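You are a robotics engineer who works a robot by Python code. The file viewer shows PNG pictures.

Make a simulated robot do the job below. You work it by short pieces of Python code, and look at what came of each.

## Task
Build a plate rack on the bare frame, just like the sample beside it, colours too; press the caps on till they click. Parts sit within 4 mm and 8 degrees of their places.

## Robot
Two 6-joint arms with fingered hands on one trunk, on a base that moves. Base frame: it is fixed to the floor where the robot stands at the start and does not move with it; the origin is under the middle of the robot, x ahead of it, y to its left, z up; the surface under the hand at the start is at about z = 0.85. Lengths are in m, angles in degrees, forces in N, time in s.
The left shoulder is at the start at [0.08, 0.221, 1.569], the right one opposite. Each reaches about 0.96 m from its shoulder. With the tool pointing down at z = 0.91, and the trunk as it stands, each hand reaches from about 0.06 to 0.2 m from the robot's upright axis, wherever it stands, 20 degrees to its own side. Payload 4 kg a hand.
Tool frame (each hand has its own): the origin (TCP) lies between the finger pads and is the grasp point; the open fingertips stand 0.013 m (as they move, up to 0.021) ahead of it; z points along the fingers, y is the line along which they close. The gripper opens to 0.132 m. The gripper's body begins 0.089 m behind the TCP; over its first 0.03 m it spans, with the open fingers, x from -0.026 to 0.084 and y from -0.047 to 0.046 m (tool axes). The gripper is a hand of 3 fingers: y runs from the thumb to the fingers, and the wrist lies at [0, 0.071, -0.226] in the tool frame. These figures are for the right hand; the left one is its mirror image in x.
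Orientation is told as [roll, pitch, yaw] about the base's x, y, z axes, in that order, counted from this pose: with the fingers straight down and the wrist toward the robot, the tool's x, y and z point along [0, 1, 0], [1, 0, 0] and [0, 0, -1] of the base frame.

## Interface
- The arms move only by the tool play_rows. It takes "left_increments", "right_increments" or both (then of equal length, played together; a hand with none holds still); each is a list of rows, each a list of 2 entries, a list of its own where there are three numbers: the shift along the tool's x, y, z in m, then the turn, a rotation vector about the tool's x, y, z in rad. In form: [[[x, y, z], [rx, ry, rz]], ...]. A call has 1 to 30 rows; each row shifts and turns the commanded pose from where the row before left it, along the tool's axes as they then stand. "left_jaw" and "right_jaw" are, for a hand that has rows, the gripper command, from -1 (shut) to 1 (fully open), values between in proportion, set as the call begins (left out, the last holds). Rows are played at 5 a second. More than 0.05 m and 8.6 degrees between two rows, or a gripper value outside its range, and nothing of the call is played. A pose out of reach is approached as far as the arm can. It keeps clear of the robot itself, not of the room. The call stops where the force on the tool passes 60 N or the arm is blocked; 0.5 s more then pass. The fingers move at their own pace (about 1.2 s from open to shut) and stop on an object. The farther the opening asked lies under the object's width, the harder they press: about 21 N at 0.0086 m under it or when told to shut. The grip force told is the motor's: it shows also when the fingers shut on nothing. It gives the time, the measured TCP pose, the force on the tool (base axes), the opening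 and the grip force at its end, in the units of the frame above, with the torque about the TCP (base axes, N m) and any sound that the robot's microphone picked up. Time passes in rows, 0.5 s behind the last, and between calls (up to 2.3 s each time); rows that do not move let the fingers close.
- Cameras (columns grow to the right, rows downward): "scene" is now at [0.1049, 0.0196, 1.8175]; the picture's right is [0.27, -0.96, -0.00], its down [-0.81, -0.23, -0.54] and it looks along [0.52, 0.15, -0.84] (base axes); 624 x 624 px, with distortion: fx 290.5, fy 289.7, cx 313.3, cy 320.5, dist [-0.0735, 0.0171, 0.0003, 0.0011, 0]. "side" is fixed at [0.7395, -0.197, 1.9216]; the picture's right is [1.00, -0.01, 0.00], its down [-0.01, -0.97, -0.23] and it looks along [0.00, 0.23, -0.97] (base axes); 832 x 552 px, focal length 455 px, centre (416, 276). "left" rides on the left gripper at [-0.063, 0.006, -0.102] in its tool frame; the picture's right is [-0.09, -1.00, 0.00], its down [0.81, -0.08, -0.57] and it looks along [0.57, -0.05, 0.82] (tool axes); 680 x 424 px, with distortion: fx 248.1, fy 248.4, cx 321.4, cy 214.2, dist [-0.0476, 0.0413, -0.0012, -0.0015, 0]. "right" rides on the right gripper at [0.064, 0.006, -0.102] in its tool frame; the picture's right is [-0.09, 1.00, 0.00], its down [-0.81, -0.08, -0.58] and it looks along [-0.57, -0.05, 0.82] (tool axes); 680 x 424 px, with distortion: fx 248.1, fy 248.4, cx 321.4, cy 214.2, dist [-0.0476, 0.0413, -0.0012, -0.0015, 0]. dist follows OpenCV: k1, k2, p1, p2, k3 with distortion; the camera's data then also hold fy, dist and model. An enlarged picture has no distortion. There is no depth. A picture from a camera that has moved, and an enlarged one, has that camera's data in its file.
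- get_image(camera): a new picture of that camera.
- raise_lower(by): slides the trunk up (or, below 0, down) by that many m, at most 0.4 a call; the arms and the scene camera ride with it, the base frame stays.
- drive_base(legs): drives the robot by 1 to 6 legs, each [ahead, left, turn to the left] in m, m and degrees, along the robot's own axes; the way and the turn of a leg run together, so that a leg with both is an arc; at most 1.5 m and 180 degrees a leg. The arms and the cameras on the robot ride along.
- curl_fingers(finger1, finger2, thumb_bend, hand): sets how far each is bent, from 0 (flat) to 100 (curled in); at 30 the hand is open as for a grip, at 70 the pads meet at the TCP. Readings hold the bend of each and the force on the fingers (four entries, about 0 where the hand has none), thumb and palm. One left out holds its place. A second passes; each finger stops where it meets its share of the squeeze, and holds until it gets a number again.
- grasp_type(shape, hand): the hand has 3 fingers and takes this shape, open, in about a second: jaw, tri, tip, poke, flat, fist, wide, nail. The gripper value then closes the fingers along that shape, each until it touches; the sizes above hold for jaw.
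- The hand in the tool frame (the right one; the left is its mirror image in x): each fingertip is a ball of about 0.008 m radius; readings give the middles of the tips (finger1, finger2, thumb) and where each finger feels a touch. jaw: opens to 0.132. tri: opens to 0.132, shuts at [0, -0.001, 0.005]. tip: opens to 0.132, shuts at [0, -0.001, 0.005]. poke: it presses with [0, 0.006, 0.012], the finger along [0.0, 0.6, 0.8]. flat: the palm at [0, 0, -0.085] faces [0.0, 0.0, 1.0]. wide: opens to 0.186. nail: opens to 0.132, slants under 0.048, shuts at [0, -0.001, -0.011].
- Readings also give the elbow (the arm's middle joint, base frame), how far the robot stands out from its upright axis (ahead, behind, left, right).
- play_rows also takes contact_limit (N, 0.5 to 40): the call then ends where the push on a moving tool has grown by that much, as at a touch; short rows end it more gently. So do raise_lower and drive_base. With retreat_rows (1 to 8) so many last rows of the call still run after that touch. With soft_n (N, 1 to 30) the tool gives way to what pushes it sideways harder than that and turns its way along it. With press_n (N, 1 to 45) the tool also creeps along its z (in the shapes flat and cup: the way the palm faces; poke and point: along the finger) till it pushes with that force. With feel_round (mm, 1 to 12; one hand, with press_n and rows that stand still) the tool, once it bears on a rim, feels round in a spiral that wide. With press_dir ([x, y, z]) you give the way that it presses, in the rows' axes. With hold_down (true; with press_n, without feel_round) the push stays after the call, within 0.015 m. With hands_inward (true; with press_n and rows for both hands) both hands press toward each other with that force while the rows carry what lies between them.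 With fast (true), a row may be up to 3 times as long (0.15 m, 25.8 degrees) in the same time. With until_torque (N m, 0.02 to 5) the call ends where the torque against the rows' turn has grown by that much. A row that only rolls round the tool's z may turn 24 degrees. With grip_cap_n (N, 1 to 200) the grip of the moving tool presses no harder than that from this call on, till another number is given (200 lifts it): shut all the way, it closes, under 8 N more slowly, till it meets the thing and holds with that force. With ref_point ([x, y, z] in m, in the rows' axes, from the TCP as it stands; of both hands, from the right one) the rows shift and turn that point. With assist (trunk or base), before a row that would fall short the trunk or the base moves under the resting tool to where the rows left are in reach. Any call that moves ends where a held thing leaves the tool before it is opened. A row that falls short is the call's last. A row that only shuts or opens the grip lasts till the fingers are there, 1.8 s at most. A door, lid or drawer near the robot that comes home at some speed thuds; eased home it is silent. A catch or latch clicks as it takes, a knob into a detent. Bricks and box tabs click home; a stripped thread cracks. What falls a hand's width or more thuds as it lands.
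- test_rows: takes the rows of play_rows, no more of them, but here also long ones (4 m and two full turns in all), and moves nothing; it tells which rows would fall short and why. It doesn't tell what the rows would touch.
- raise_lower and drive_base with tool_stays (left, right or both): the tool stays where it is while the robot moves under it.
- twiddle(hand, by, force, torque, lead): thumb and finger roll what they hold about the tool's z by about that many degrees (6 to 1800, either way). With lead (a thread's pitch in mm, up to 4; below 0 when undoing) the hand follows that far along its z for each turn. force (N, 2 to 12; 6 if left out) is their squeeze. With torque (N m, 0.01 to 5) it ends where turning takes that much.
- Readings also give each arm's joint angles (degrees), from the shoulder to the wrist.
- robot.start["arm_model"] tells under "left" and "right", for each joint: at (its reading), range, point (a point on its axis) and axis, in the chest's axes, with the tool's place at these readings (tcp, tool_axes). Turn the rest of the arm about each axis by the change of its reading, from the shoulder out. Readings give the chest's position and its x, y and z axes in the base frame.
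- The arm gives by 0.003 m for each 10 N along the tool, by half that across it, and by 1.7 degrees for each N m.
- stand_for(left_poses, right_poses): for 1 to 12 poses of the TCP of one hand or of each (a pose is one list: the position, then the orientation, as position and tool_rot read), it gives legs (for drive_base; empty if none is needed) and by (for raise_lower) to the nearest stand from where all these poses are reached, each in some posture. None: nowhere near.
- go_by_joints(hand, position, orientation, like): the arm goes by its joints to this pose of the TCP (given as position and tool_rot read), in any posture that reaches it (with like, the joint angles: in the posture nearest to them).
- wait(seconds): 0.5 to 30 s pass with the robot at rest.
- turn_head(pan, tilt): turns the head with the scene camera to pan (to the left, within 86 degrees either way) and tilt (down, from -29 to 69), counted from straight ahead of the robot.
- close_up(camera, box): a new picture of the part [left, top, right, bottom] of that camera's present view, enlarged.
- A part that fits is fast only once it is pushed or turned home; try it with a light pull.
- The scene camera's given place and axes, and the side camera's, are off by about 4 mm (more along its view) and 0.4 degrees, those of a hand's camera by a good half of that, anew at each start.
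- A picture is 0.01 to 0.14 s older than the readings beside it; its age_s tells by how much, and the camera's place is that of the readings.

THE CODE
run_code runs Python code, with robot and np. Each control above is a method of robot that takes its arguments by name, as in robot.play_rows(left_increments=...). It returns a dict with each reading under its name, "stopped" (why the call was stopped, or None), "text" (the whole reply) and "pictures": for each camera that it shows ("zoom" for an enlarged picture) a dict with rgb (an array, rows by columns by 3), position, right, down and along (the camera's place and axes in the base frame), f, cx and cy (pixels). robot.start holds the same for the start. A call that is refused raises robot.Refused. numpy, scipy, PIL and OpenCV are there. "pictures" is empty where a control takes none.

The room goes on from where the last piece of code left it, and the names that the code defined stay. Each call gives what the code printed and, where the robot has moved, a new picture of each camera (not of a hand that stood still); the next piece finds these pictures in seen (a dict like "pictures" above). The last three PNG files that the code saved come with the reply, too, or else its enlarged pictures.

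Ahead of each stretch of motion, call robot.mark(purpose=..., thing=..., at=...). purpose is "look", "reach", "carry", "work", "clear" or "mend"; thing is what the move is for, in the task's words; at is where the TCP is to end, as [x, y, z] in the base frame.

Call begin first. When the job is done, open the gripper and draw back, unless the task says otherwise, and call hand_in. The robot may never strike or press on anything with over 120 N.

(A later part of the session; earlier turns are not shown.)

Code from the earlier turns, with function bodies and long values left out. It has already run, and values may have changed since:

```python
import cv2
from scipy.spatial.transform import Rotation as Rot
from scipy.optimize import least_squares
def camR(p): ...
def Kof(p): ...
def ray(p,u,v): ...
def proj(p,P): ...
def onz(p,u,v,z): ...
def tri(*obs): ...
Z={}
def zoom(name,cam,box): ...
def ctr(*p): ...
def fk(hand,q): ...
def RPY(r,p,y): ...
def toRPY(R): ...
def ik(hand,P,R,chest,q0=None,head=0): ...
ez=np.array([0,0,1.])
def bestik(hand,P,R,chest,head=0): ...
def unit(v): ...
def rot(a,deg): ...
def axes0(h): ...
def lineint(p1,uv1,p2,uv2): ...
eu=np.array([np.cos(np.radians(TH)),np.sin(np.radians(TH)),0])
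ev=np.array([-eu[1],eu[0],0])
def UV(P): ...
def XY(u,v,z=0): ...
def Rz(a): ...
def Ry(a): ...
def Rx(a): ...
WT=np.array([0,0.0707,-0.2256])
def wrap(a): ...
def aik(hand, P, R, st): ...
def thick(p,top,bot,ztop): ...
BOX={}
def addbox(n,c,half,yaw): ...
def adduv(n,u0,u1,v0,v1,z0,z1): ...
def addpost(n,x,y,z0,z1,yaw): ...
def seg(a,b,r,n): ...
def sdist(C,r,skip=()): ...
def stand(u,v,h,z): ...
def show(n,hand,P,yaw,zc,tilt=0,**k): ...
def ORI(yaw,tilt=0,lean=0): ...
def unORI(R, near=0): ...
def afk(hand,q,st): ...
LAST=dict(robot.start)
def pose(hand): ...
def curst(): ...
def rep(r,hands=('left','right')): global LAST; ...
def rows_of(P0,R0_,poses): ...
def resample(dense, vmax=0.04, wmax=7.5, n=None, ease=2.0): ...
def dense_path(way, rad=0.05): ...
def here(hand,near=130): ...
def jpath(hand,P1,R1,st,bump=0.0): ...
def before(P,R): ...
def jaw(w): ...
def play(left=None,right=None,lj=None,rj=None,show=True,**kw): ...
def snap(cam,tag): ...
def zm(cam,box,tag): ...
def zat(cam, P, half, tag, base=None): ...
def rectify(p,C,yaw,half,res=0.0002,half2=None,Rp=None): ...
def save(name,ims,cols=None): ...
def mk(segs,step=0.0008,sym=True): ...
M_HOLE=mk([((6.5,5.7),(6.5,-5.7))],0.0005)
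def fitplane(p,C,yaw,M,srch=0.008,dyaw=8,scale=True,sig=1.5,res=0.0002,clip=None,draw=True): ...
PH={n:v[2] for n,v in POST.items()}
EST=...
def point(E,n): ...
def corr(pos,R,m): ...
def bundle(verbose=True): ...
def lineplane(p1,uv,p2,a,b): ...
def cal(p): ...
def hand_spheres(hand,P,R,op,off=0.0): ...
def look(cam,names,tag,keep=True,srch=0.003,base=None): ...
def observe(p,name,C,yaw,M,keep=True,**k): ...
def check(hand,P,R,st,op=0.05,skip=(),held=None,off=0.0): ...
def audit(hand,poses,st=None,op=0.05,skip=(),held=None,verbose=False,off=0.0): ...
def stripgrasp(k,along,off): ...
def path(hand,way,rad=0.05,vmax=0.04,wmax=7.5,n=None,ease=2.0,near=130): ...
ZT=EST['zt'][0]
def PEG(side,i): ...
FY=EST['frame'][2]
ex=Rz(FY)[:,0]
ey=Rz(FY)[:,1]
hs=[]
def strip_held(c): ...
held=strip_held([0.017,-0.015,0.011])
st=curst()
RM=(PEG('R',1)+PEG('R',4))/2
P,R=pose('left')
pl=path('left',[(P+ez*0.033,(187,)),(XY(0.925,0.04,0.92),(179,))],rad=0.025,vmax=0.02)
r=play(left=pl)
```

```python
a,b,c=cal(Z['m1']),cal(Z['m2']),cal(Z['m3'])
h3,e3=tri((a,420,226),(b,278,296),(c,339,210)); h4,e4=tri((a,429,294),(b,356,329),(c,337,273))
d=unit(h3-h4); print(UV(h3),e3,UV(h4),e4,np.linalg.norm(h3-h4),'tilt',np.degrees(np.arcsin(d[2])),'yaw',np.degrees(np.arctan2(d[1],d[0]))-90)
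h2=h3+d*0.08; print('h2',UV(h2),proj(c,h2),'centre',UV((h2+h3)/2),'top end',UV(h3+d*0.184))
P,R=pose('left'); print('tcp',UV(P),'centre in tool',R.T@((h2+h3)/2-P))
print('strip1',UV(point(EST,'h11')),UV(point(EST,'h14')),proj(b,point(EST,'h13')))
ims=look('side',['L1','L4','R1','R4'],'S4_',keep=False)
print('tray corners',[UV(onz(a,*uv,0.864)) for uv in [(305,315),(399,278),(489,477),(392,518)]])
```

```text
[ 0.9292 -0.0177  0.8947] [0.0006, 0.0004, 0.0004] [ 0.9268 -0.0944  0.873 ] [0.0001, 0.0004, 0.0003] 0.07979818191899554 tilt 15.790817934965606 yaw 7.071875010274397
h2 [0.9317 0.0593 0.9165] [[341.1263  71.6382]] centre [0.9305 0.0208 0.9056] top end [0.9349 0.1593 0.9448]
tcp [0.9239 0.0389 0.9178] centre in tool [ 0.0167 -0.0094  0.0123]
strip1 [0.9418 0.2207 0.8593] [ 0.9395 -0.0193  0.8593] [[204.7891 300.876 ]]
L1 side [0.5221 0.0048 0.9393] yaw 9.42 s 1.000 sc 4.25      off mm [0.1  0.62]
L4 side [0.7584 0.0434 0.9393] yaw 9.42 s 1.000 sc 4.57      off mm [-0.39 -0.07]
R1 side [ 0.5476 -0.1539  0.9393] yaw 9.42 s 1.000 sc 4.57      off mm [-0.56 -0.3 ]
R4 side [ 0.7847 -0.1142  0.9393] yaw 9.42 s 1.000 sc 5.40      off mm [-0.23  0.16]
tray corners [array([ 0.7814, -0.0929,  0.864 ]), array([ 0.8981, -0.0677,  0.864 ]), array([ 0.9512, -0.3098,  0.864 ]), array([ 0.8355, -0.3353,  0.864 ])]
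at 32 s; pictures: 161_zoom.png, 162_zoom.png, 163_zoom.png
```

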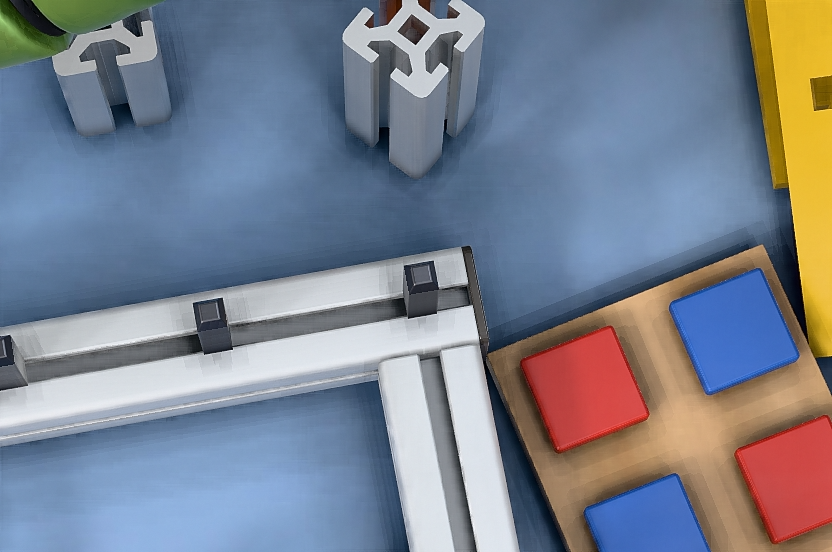

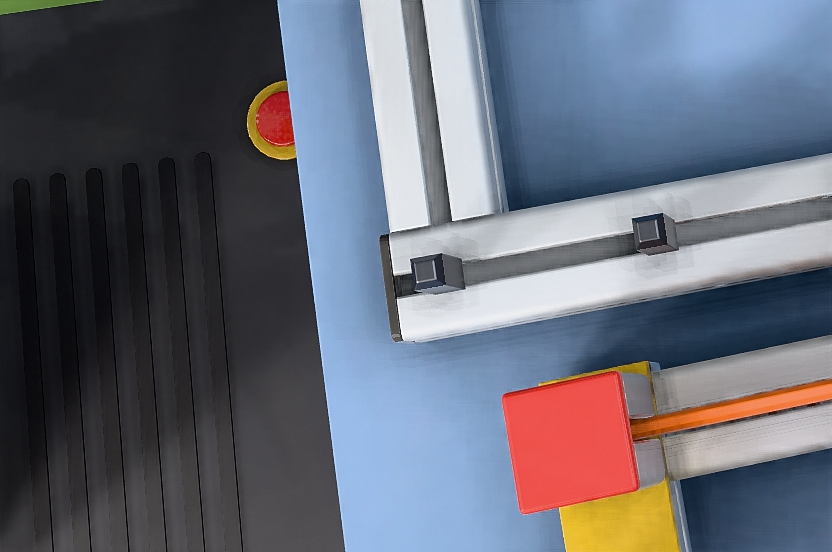

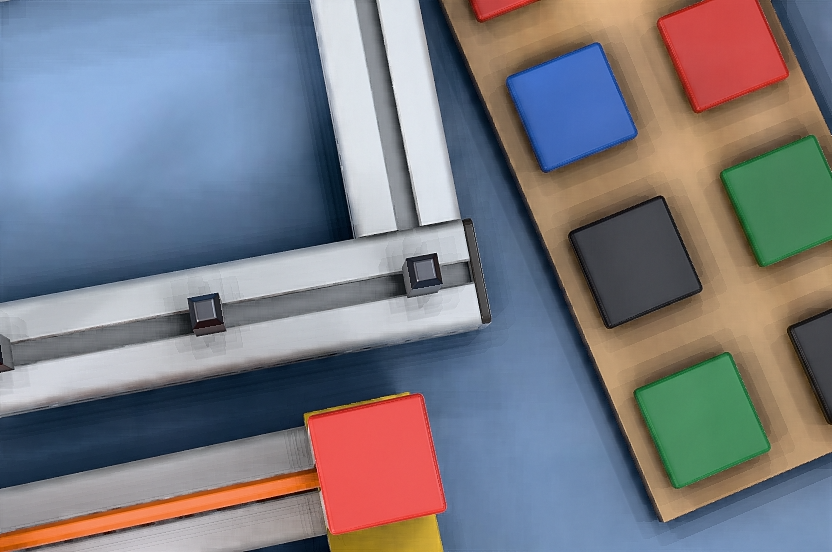

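```python
addbox('tray',XY(0.8666,-0.2014,0.862),[0.061,0.125,0.011],21.2)
P,R=pose('left'); T=P+eu*0.009+ev*0.028
robot.mark(purpose='mend',thing='lay the slipped yellow strip down to grip it anew',at=[float(T[0]),float(T[1]),0.876])
pl=[(P+eu*a+ev*b-ez*c,R) for a,b,c in [(0.003,0.003,0),(0.006,0.009,0.001),(0.009,0.016,0.003),(0.009,0.022,0.007),(0.009,0.027,0.013),(0.009,0.028,0.019),(0.009,0.028,0.025),(0.009,0.028,0.030),(0.009,0.028,0.035),(0.009,0.028,0.039),(0.009,0.028,0.042)]]
audit('left',pl,op=0.04,off=-0.012)
r=play(left=pl,contact_limit=4)
print({k:v for k,v in r.items() if k.startswith('left_f') or k=='left_bend'})
b=zm('scene',[230,200,380,300],'m2'); c=zm('left',[200,60,480,400],'m3')
```

```text
left {'n': 11, 'bad': [], 'spare': 0.066, 'm': (6, 0, [6, 41, 69, 10, -71, 166]), 'arm': (0.025, 'A', 0), 'hand': (0.011, 'table', 10)}
t 35.3 stopped: stopped in row 11 (left hand): the force on the tool changed by as much as was asked; the commanded pose now lies on the row's line, as far along as the tool got | base [0.194, -0.1808, 7.3] chest z 1.3197
  left [0.9115 0.2106 0.8832] ori [179.    0.4  -0.2] F [1.8, 1.0, 5.4] M [-0.05, 0.08, 0.0] w 0.0199 g 4.3 q [8.2, 40.8, 0.0, 63.9, 11.9, -66.4, 162.6]
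  extra {'left_touch': [None, [0.0065, 0.0114, 0.0167], [-0.0003, -0.0223, 0.0057]], "left joints allow a turn about the tool's z of": [70.0, 0.0], 'stops so far': 1, 'stopped in row 11 (left hand)': "the force on the tool changed by as much as was asked; the commanded pose now lies on the row's line, as far along as the tool got"}
{'left_ft_force': [1.8, 1.0, 5.4], 'left_finger_force': 4.3, 'left_bend': [73.0, 66.0, 57.0], 'left_finger forces': [0.1, 5.6, 0.1, 0.0, 3.4, 0.1], 'left_fingertips': [[-0.0116, 0.0033, 0.0011], [0.0121, 0.0133, 0.0069], [-0.0006, -0.0306, 0.0033]]}
at 35 s; pictures: scene, left, side, 165_zoom.png, 166_zoom.png
```

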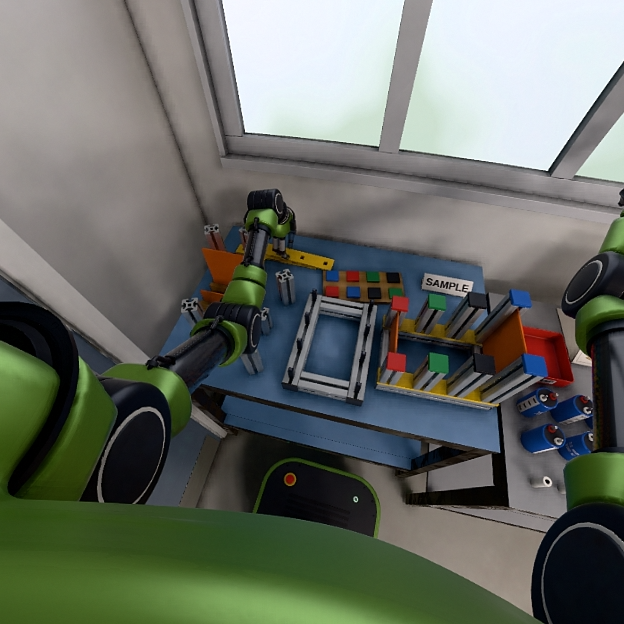

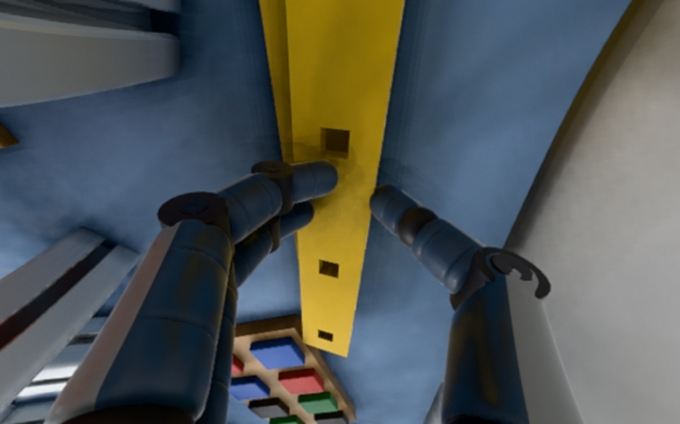

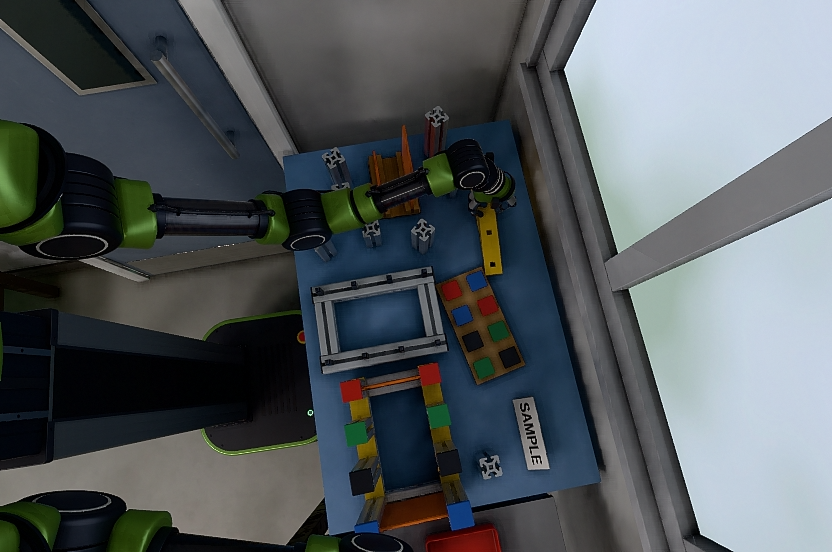

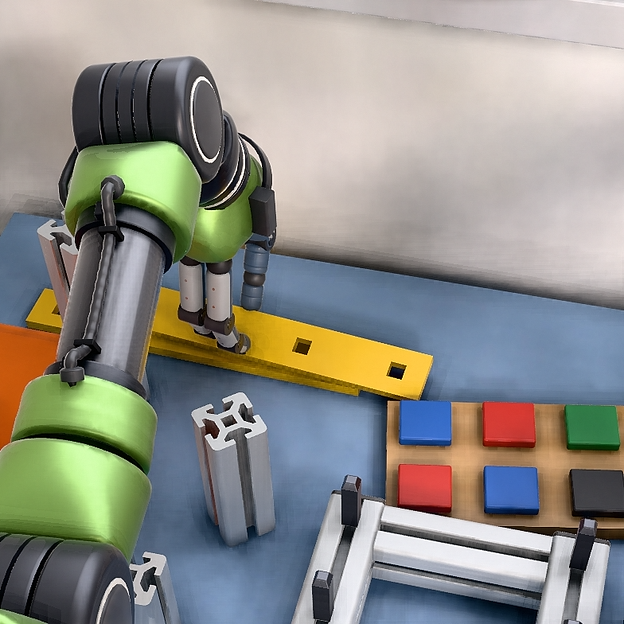

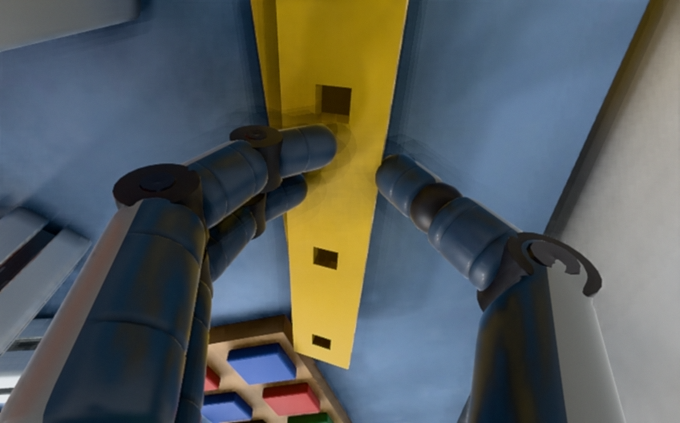

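```python
P,R=pose('left')
r=play(left=[(P,R),(P+ez*0.001,R),(P+ez*0.003,R)],lj=jaw(0.058))
print({k:v for k,v in r.items() if k.startswith('left_f') or k in('left_bend','left_shape')})
```

```text
t 37.6 stopped: None | base [0.194, -0.1808, 7.3] chest z 1.3197
  left [0.9108 0.2093 0.8824] ori [178.9   0.3  -0.3] F [0.5, 0.0, -0.6] M [-0.01, 0.0, 0.03] w 0.0582 g 0.2 q [8.1, 40.6, 0.0, 64.4, 11.8, -66.7, 162.6]
  extra {"left joints allow a turn about the tool's z of": [70.0, 0.0], 'stops so far': 1}
{'left_ft_force': [0.5, 0.0, -0.6], 'left_finger_force': 0.2, 'left_shape': 'jaw', 'left_bend': [53.0, 52.0, 52.0], 'left_finger forces': [0.1, 0.0, 0.1, 0.0, 0.1, 0.0], 'left_fingertips': [[-0.0124, 0.0376, 0.0051], [0.0124, 0.0371, 0.0052], [-0.0005, -0.0383, 0.0046]]}
at 38 s; pictures: scene, left, side
```

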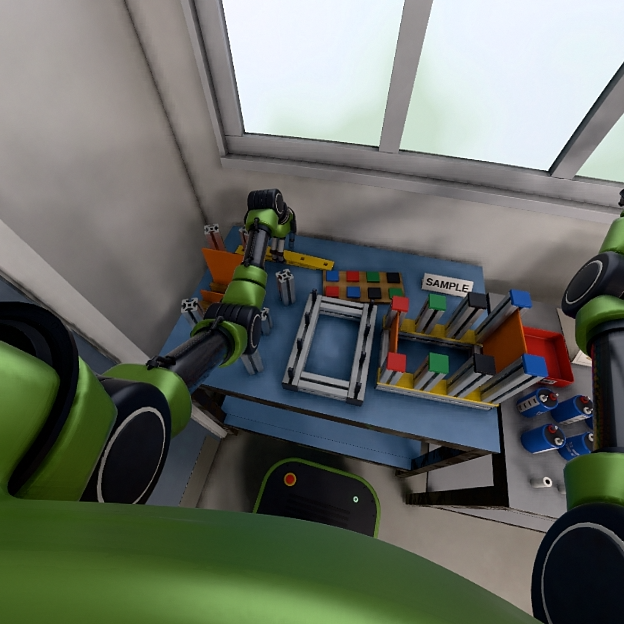

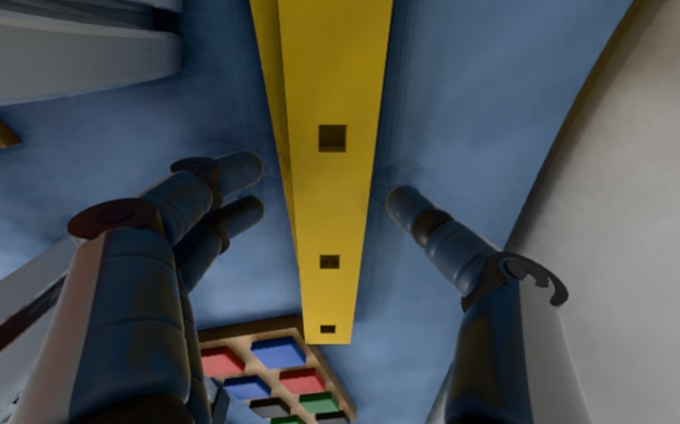

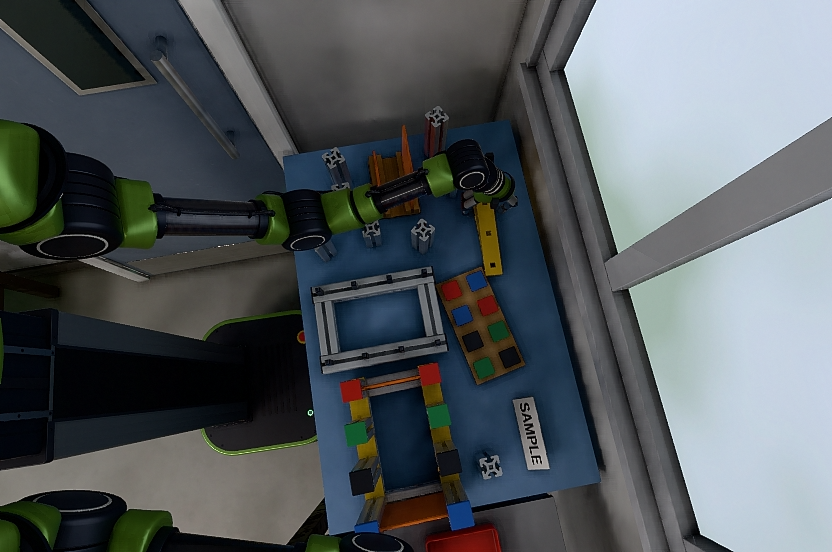

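```python
hs=[];ims=[]
Lc=cal(dict(seen['left'],cam='left'))
for uv in [(332,138),(329,261),(328,328)]:
    X=onz(Lc,*uv,ZT+0.016); f=fitplane(cal(zat('left',X,0.04,'t')),X,7,M_HOLE,srch=0.003,dyaw=0,scale=False); hs.append(f['X']); print(UV(f['X']),f['score']); ims.append(f['im'])
d=unit(hs[0]-hs[2]); sy=np.degrees(np.arctan2(d[1],d[0]))-90; SC=(hs[0]+hs[1])/2; print('yaw',sy,'centre',UV(SC),np.linalg.norm(hs[0]-hs[2]))
p=cal(zm('left',[150,0,500,400],'t'))
save('a.png',[rectify(p,SC,sy,0.04,0.0003,0.15),rectify(p,SC-ez*0.008,sy,0.04,0.0003,0.15)])
for zc in (1.32,1.42):
    for dy in (0,-2,-4): print(zc,dy,check('left',SC+ez*0.003,ORI(180+sy+dy),(*curst()[:3],zc),0.056))
```

```text
[0.9376 0.0883 0.8673] 4.876770891926506
[0.9312 0.0076 0.8673] 5.695565873926336
[ 0.9249 -0.0732  0.8673] 6.509780070998452
yaw 4.406133400369143 centre [0.9344 0.0479 0.8673] 0.16193866051849526
1.32 0 {'ok': True, 'spare': 0.066, 'm': 1, 'q': [6, 41, 62, 6, -63, 171], 'arm': (0.024, 'A'), 'hand': (0.006, 'table')}
1.32 -2 {'ok': True, 'spare': 0.065, 'm': 4, 'q': [6, 41, 61, 8, -63, 168], 'arm': (0.025, 'A'), 'hand': (0.006, 'table')}
1.32 -4 {'ok': True, 'spare': 0.065, 'm': 6, 'q': [6, 41, 61, 9, -63, 166], 'arm': (0.025, 'A'), 'hand': (0.006, 'table')}
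1.42 0 {'ok': True, 'spare': 0.025, 'm': 4, 'q': [6, 42, 43, 8, -45, 168], 'arm': (0.047, 'F'), 'hand': (0.006, 'table')}
1.42 -2 {'ok': True, 'spare': 0.025, 'm': 7, 'q': [6, 42, 42, 10, -45, 165], 'arm': (0.045, 'F'), 'hand': (0.006, 'table')}
1.42 -4 {'ok': True, 'spare': 0.024, 'm': 10, 'q': [6, 42, 42, 12, -46, 162], 'arm': (0.044, 'F'), 'hand': (0.006, 'table')}
at 38 s; pictures: a.png
```

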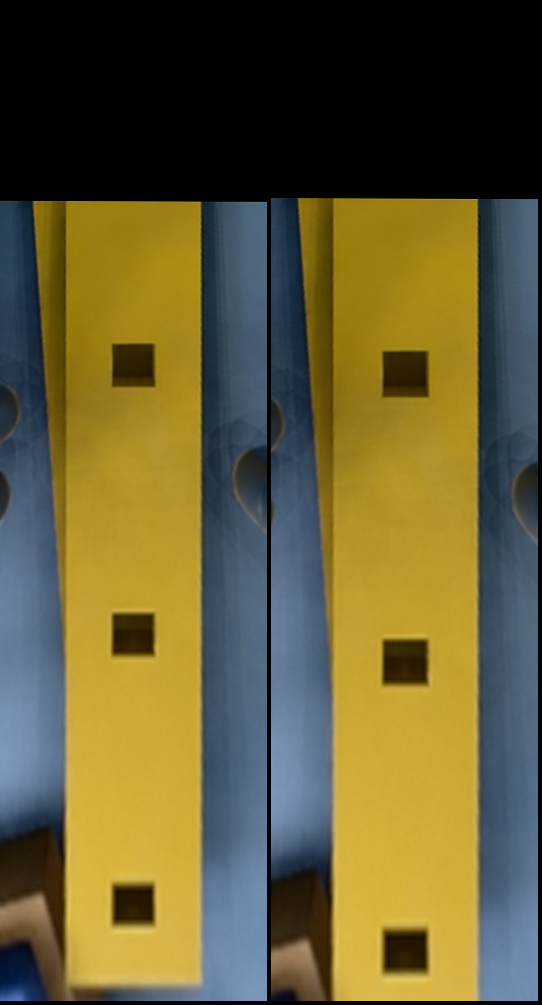

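```python
G=np.array([SC[0],SC[1],0.8698])+ev*0.0007
robot.mark(purpose='mend',thing='grip the yellow strip anew at its middle',at=G.tolist())
pl=path('left',[(G+ez*0.008,(183.6,)),(G,(183.6,))],rad=0.005,vmax=0.008,wmax=2,ease=1.5)
r=play(left=pl); print(G)
```

```text
t 38.9 stopped: None | base [0.194, -0.1808, 7.3] chest z 1.3203
  left [0.9163 0.1945 0.871 ] ori [183.6   0.1   0. ] F [0.4, -0.9, -0.2] M [0.04, -0.02, 0.03] w 0.0582 g 0.1 q [6.0, 40.0, 0.0, 63.3, 7.2, -63.7, 169.2]
  extra {"left joints allow a turn about the tool's z of": [80.0, 0.0], 'stops so far': 1}
[0.9157 0.1926 0.8698]
at 39 s; pictures: scene, left, side
```

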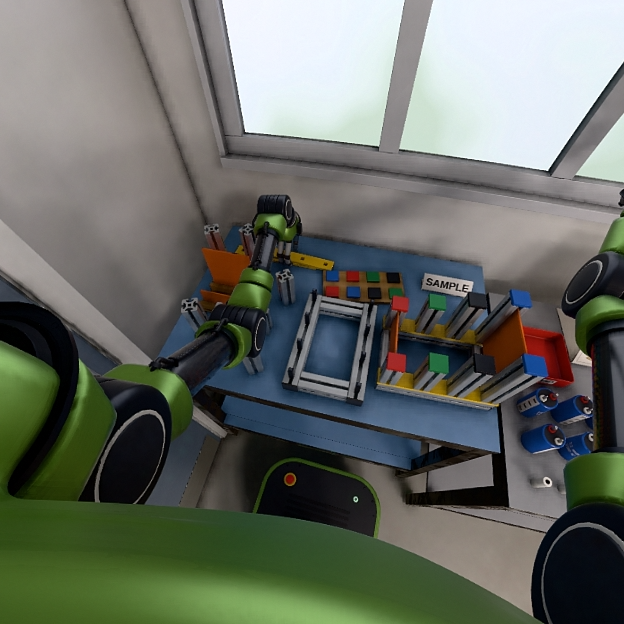

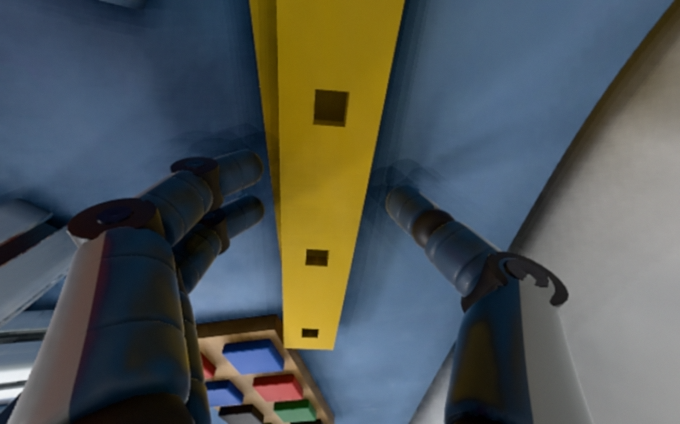

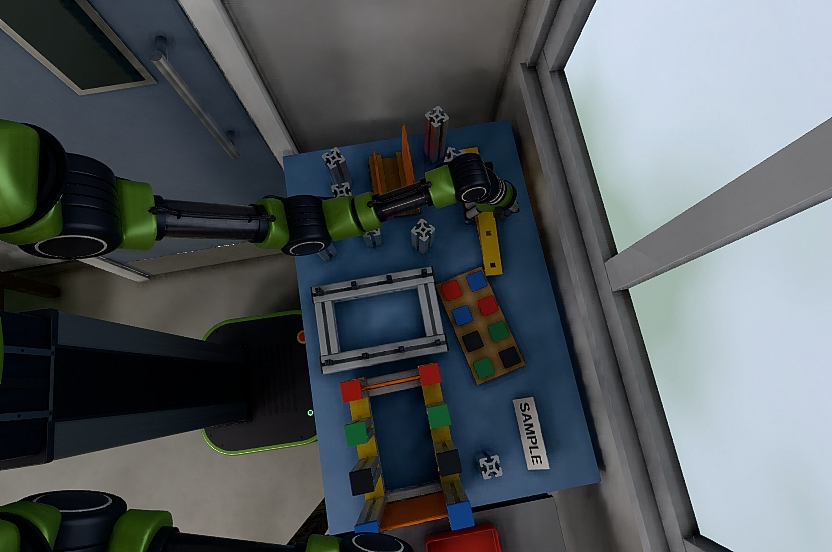

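```python
def fing(r,h='left'): print('  bend',r[h+'_bend'],'ff',r[h+'_finger forces'],'tips',r[h+'_fingertips'],'touch',r.get(h+'_touch'))
P,R=pose('left'); T=P+[0,-0.001,-0.001]
r=play(left=[(T,R)]*4,lj=-1); fing(r)
p=zm('left',[220,100,450,290],'t')
```

```text
t 40.3 stopped: None | base [0.194, -0.1808, 7.3] chest z 1.3203
  left [0.9144 0.1944 0.8697] ori [183.6   0.1   0. ] F [-0.5, -0.5, -0.2] M [0.03, 0.05, 0.02] w 0.0353 g 21.0 q [5.9, 39.9, 0.0, 63.4, 7.2, -63.6, 169.2]
  extra {'left_mean force': [-0.27, 0.12, 0.44], 'left_touch': [[-0.0124, 0.0222, 0.0062], [0.0107, 0.0231, 0.0051], [0.0002, -0.0188, 0.0042]], 'right_mean force': [-0.3, -0.09, 0.23], "left joints allow a turn about the tool's z of": [80.0, 0.0], 'stops so far': 1}
  bend [58.0, 59.0, 60.0] ff [7.9, 9.0, 0.0, 0.0, 16.3, 0.1] tips [[-0.0127, 0.0283, 0.0051], [0.0115, 0.0274, 0.0053], [0.0003, -0.0236, 0.0041]] touch [[-0.0124, 0.0222, 0.0062], [0.0107, 0.0231, 0.0051], [0.0002, -0.0188, 0.0042]]
at 40 s; pictures: scene, left, side, 177_zoom.png
```

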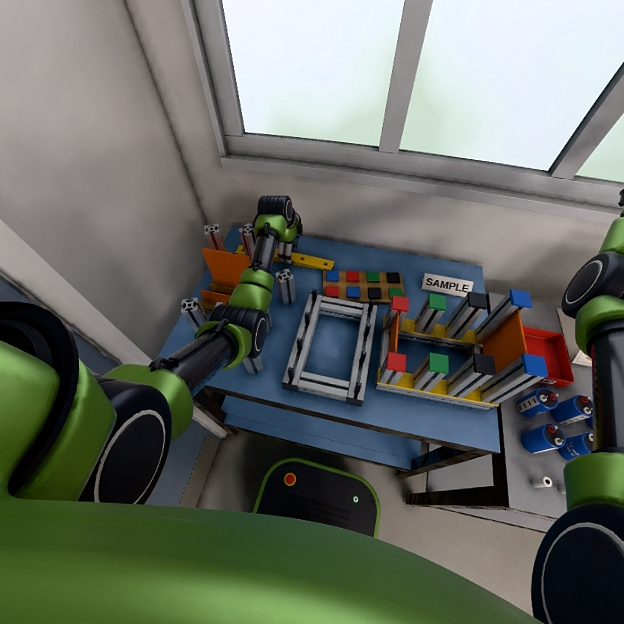

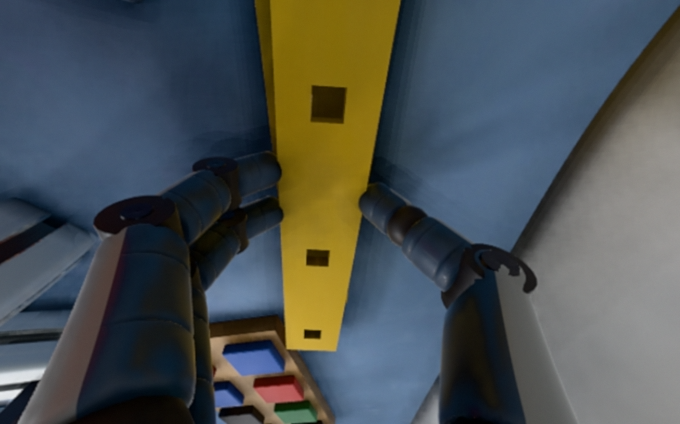

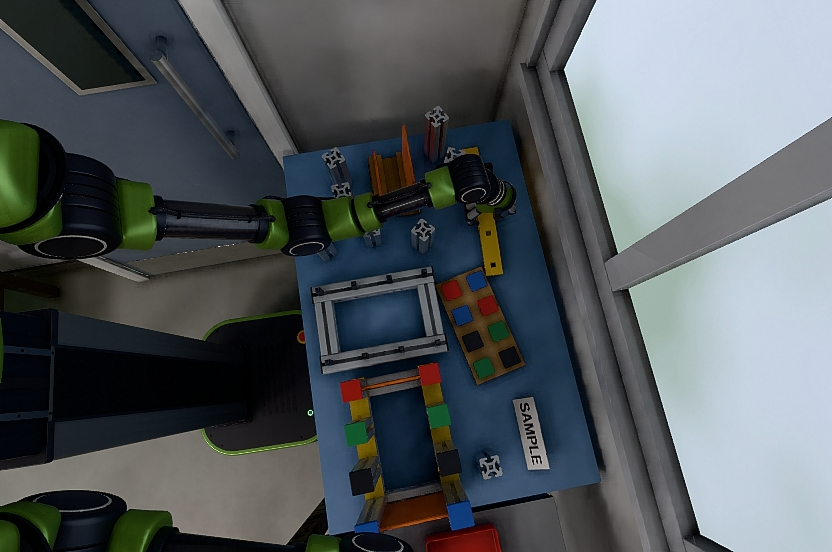

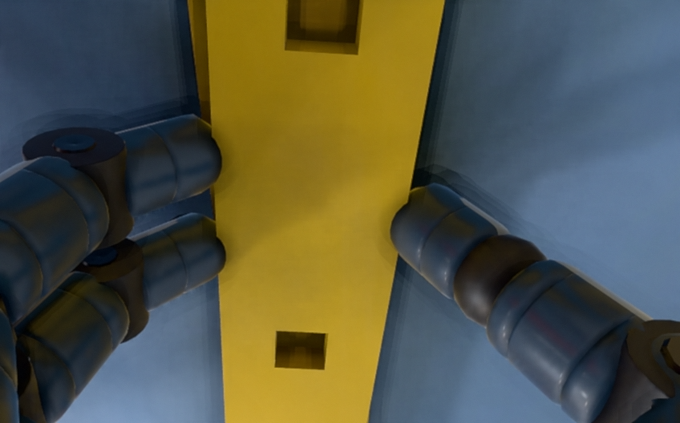

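```python
robot.mark(purpose='carry',thing='yellow strip to the right rail',at=[0.666,-0.134,0.904])
r=rep(robot.raise_lower(by=0.1,tool_stays='right'),['left']); fing(r)
```

```text
t 42.4 stopped: None | base [0.194, -0.1808, 7.3] chest z 1.4197
  left [0.9162 0.1937 0.9674] ori [183.6   0.1   0.1] F [0.2, 0.2, -1.1] M [0.01, 0.03, 0.01] w 0.0358 g 21.2 q [5.9, 39.9, 0.0, 63.2, 7.2, -63.4, 169.2]
  extra {'left_touch': [[-0.0122, 0.0218, 0.0048], [0.0102, 0.0213, 0.0051], [0.0004, -0.0176, 0.0035]], 'stops so far': 1}
  bend [58.0, 59.0, 60.0] ff [10.1, 11.5, 0.0, 0.1, 21.5, 0.0] tips [[-0.0127, 0.0283, 0.0051], [0.0115, 0.0274, 0.0053], [-0.0003, -0.024, 0.0035]] touch [[-0.0122, 0.0218, 0.0048], [0.0102, 0.0213, 0.0051], [0.0004, -0.0176, 0.0035]]
at 42 s; pictures: scene, left, side
```

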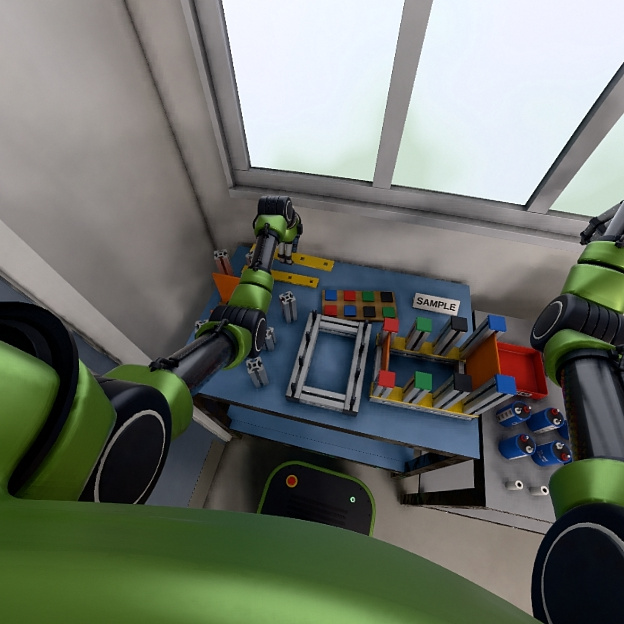

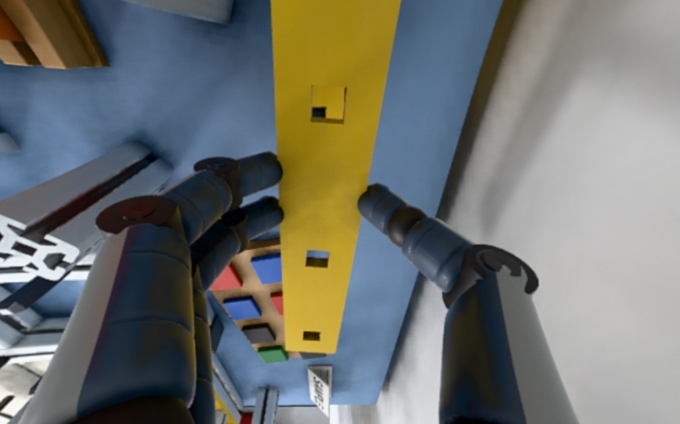

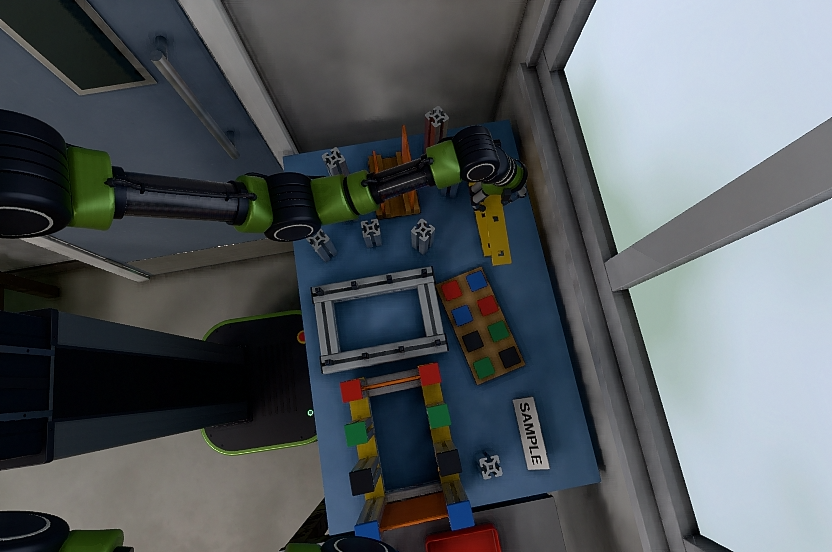

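```python
def toolcam(p,hand):
    # camera dict expressed in the tool frame
    q=cal(p); P,R=p.get('tool') or pose(hand); q=dict(q); q['position']=R.T@(q['position']-P)
    for k in ('right','down','along'): q[k]=R.T@q[k]
    return q
def onx(p,u,v,x): o,d=ray(p,u,v); return o+d*(x-o[0])/d[0]
Lt=toolcam(dict(seen['left'],cam='left'),'left')
for n,uv in (('b60 ring',(537,285)),('b60 hub',(507,270)),('b52 ring',(568,296)),('b52 hub',(533,276)),('b30 ring',(575,300)),('finger ring',(95,222)),('finger hub',(136,211))):
    print(n,[onx(Lt,*uv,x) for x in ((-0.009,-0.012) if n[0]=='b' else (-0.021,-0.024))])
p=zm('left',[400,200,600,325],'t')
a=zm('side',[455,140,545,275],'t1'); b=zm('scene',[240,215,345,290],'t2')
```

```text
b60 ring [array([-0.009 , -0.0602, -0.0532]), array([-0.012 , -0.0563, -0.0559])]
b60 hub [array([-0.009 , -0.0548, -0.0481]), array([-0.012 , -0.0512, -0.0511])]
b52 ring [array([-0.009 , -0.0662, -0.0562]), array([-0.012 , -0.0619, -0.0588])]
b52 hub [array([-0.009 , -0.0615, -0.0498]), array([-0.012 , -0.0575, -0.0528])]
b30 ring [array([-0.009 , -0.0669, -0.0574]), array([-0.012 , -0.0626, -0.0599])]
finger ring [array([-0.021 ,  0.054 , -0.0534]), array([-0.024 ,  0.0501, -0.0569])]
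finger hub [array([-0.021 ,  0.0482, -0.0481]), array([-0.024 ,  0.0448, -0.052 ])]
at 42 s; pictures: 181_zoom.png, 182_zoom.png, 183_zoom.png
```

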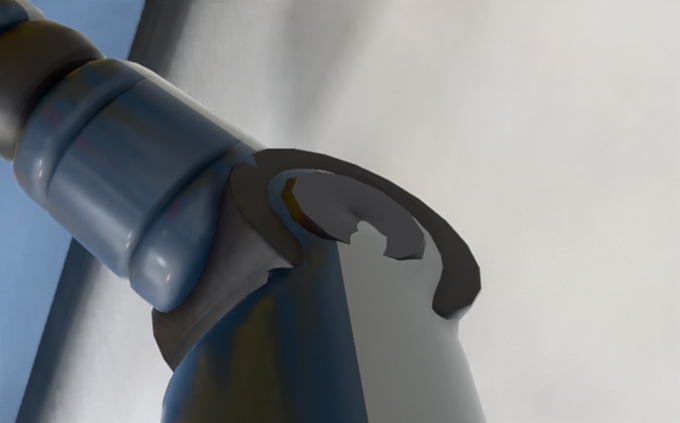

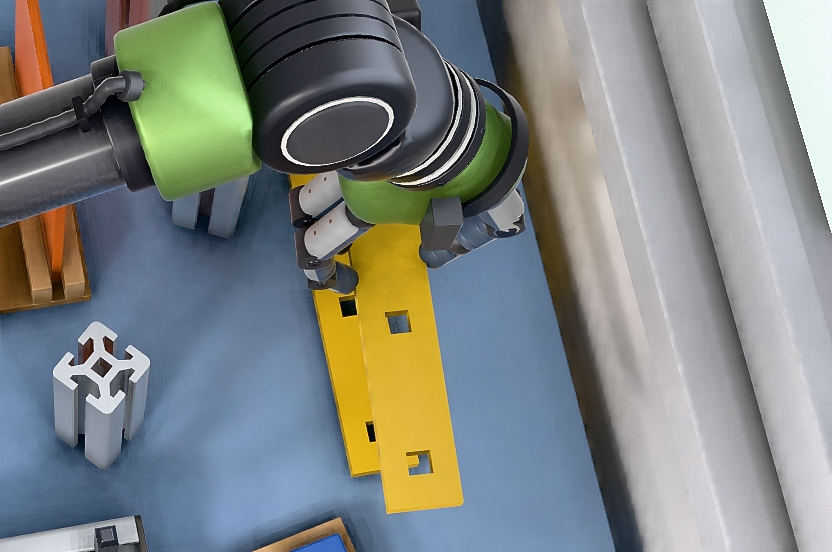

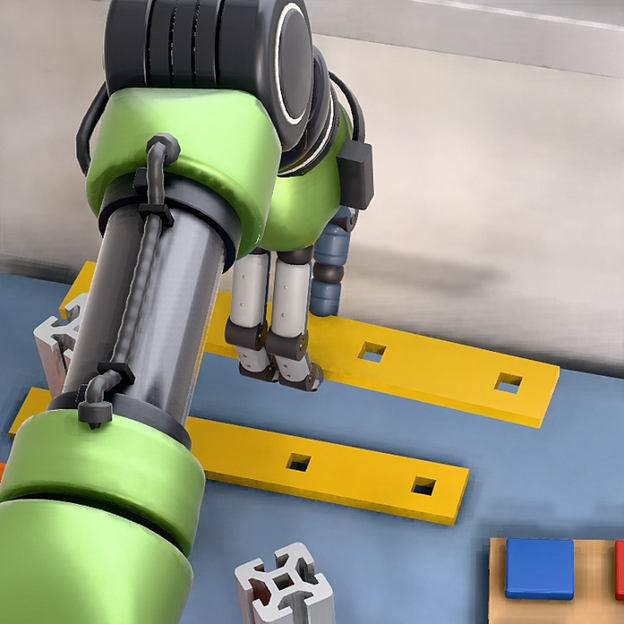

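```python
def hand_spheres(hand,P,R,op,off=0.0):
    sx=1 if hand=='right' else -1; t=op/2+0.008; A=np.array
    L=seg(A([0,0.0,-0.15]),WT,0.036,4)+seg(A([0,-0.02,-0.112]),A([0,0.02,-0.112]),0.028,3)+[(A([sx*0.066,0.006,-0.112]),0.022)]
    for x,s in ((0.012,1),(-0.012,1),(0,-1)):
        ti=t+s*off; kn=float(np.interp(ti,[0.008,0.024,0.038,0.07],[0.042,0.050,0.056,0.057]))-(0.004 if s>0 else 0)
        L+=seg(A([x,s*ti,0.005]),A([x,s*kn,-0.05]),0.0085,7)[:3]+seg(A([x,s*ti,0.005]),A([x,s*kn,-0.05]),0.0105,7)[3:]+seg(A([x,s*kn,-0.05]),A([x,s*0.03,-0.09]),0.011,4)
    return [(P+R@c,r) for c,r in L]
def pix(f,p): return (p,*proj(p,f['X'])[0])
def strip_meas(c0,R0s,cams,idx=None,srch=0.004,tag='t'):
    # c0: centre of top face, R0s: axes (x along the strip, z up); returns refined centre, direction
    obs=[];ims=[]
    for cam,ids in cams.items():
        for i in ids:
            X=c0+R0s[:,0]*(i-2.5)*0.08; p=cal(zat(cam,X,0.03,tag)); yw=np.degrees(np.arctan2(R0s[1,0],R0s[0,0]))
            f=fitplane(p,X,yw,M_HOLE,srch=srch,dyaw=0,scale=False); o,d=ray(p,*proj(p,f['X'])[0]); obs.append((i,o,d,cam,f['score'])); ims.append(cv2.resize(f['im'],(160,160),interpolation=cv2.INTER_AREA))
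    def res(x):
        dd=unit(R0s[:,0]+R0s[:,1]*x[3]+R0s[:,2]*x[4]); r=[]
        for i,o,d,_,_ in obs: X=c0+x[:3]+dd*(i-2.5)*0.08; r+=list(np.cross(d,X-o)*1e3)
        return np.r_[r,x[:3]*100,x[3:]*5]
    s=least_squares(res,np.zeros(5),loss='soft_l1',f_scale=0.5); x=s.x; dd=unit(R0s[:,0]+R0s[:,1]*x[3]+R0s[:,2]*x[4])
    print('resid',[(o[3],o[0],round(o[4],1),round(float(np.linalg.norm(s.fun[3*k:3*k+3])),2)) for k,o in enumerate(obs)])
    return c0+x[:3],dd,ims
P,R=pose('left'); c0=P+R@np.array([0,0.002,0.0025]); Rs=np.c_[-R[:,0],R[:,1],-R[:,2]]
c,dd,ims=strip_meas(c0,Rs,{'left':[1,2,3],'side':[1,2],'scene':[1,2]}); save('a.png',ims)
c_t=R.T@(c-P); d_t=R.T@dd; print('in tool',c_t,d_t)
ZP=ZT+EST['hp'][0]
def strip_target(side,ztop,lean,c_t,d_t):
    mid=(PEG(side,1)+PEG(side,4))/2+ez*ztop; Rr=ORI(FY+90,0,lean); w=Rr@d_t
    Rr=Rot.from_rotvec(np.cross(w,ex)).as_matrix()@Rr
    return mid-Rr@c_t,Rr
Ph,Rh=strip_target('R',ZP+0.008+0.008,4,c_t,d_t); oh=unORI(Rh,100); print(Ph,oh,Rh[:,2]@ey)
held=strip_held(c_t+[0,0,0.004])
pl=path('left',[(XY(0.90,-0.035,0.99),(165,)),(XY(0.72,-0.15,0.99),(112,0,2)),(Ph+ey*0.012+ez*0.012,oh),(Ph,oh)],rad=[0.06,0.08,0.012],vmax=0.033,wmax=6.5,ease=3)
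audit('left',pl,op=0.036,held=held)
print(check('left',*strip_target('R',ZT+0.048,4,c_t,d_t),curst(),0.046,('railR','sframe')))
```

```text
resid [('left', 1, np.float64(3.1), 0.2), ('left', 2, np.float64(5.5), 0.56), ('left', 3, np.float64(3.3), 0.14), ('side', 1, np.float64(5.1), 0.17), ('side', 2, np.float64(4.1), 0.08), ('scene', 1, np.float64(5.0), 0.21), ('scene', 2, np.float64(4.5), 0.52)]
in tool [0.0001 0.0001 0.0015] [-0.9998  0.0143  0.0104]
[ 0.6666 -0.1339  0.9568] [98.6488 -0.6529  3.9956] -0.06982688601181751
left {'n': 18, 'bad': [], 'spare': 0.067, 'm': (3, 0, [6, 40, 62, 8, -63, 169]), 'arm': (0.082, 'A', 7), 'hand': (0.016, 'splate1', 17), 'held': (0.008, 'pegR1', 17)}
{'ok': True, 'spare': 0.208, 'm': 27, 'q': [-21, 7, 101, 40, -88, 118], 'arm': (0.107, 'pegL1'), 'hand': (0.003, 'splate1')}
at 42 s; pictures: a.png
```

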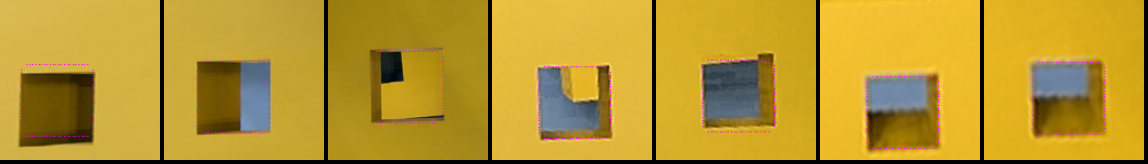

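```python
def axes_from(d,up=ez): y=unit(np.cross(up,d)); return np.c_[d,y,np.cross(d,y)]
c,dd,ims=strip_meas(c,axes_from(dd),{'left':[1,2,3],'side':[1,2],'scene':[1,2]},srch=0.0016)
c,dd,ims=strip_meas(c,axes_from(dd),{'left':[1,2,3],'side':[1,2],'scene':[1,2]},srch=0.0008); save('a.png',ims)
c_t=R.T@(c-P); d_t=R.T@dd; print('in tool',c_t,d_t)
```

```text
resid [('left', 1, np.float64(6.3), 1.03), ('left', 2, np.float64(5.5), 0.52), ('left', 3, np.float64(3.2), 0.21), ('side', 1, np.float64(5.2), 0.58), ('side', 2, np.float64(4.2), 0.97), ('scene', 1, np.float64(5.0), 0.05), ('scene', 2, np.float64(4.7), 0.44)]
resid [('left', 1, np.float64(6.6), 0.92), ('left', 2, np.float64(5.7), 0.6), ('left', 3, np.float64(3.2), 0.17), ('side', 1, np.float64(5.2), 0.52), ('side', 2, np.float64(4.2), 0.88), ('scene', 1, np.float64(5.0), 0.08), ('scene', 2, np.float64(4.7), 0.46)]
in tool [0.     0.0002 0.0014] [-0.9998  0.0196  0.0091]
at 42 s; pictures: a.png
```

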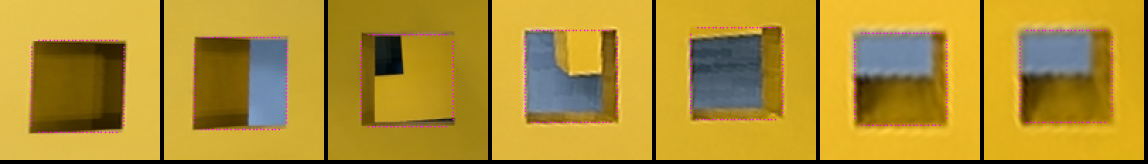

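```python
c_t=np.array([0,0.0008,0.0016]); d_t=unit([-1,0.02,0.009])
Ph,Rh=strip_target('R',ZP+0.008+0.007,4,c_t,d_t); oh=unORI(Rh,100)
pl=path('left',[(XY(0.90,-0.035,0.99),(165,)),(XY(0.72,-0.15,0.99),(112,0,2)),(Ph+ey*0.012+ez*0.012,oh),(Ph,oh)],rad=[0.06,0.08,0.012],vmax=0.033,wmax=6.5,ease=3)
r=play(left=pl); fing(r); print(Ph,oh)
P,R=pose('left')
c,dd,ims=strip_meas(P+R@c_t,axes_from(R@d_t),{'left':[1,2,3],'side':[1,4],'scene':[3,4]},srch=0.002); save('a.png',ims)
print('in tool',R.T@(c-P),R.T@dd)
a=zm('side',[310,320,460,400],'t1'); b=zm('scene',[300,290,420,420],'t2'); save('b.png',a['rgb']); save('c.png',b['rgb'])
```

```text
t 46.4 stopped: None | base [0.1941, -0.1808, 7.3] chest z 1.4202
  left [ 0.6662 -0.1359  0.9568] ori [98.43 -0.5   3.9 ] F [-0.6, -0.3, -1.0] M [-0.03, 0.01, 0.02] w 0.0357 g 20.9 q [-21.2, 8.6, 0.0, 108.8, 40.0, -95.2, 123.8]
  extra {'left_touch': [[-0.0123, 0.0219, 0.0048], [0.0114, 0.0214, 0.0057], [0.0, -0.0182, 0.0037]], "left joints allow a turn about the tool's z of": [30.0, -50.0], 'stops so far': 1}
  bend [59.0, 59.0, 60.0] ff [9.9, 11.2, 0.1, 0.0, 21.1, 0.0] tips [[-0.0121, 0.0276, 0.0046], [0.0129, 0.0258, 0.005], [-0.0003, -0.024, 0.0035]] touch [[-0.0123, 0.0219, 0.0048], [0.0114, 0.0214, 0.0057], [0.0, -0.0182, 0.0037]]
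[ 0.6666 -0.1347  0.956 ] [98.3159 -0.5942  3.9943]
resid [('left', 1, np.float64(0.0), 0.21), ('left', 2, np.float64(0.0), 0.65), ('left', 3, np.float64(0.0), 1.77), ('side', 1, np.float64(6.2), 4.61), ('side', 4, np.float64(6.9), 2.7), ('scene', 3, np.float64(0.6), 0.3), ('scene', 4, np.float64(0.3), 1.42)]
in tool [ 0.      0.002  -0.0004] [-0.9999  0.015   0.0014]
at 46 s; pictures: scene, left, side, a.png, b.png, c.png
```

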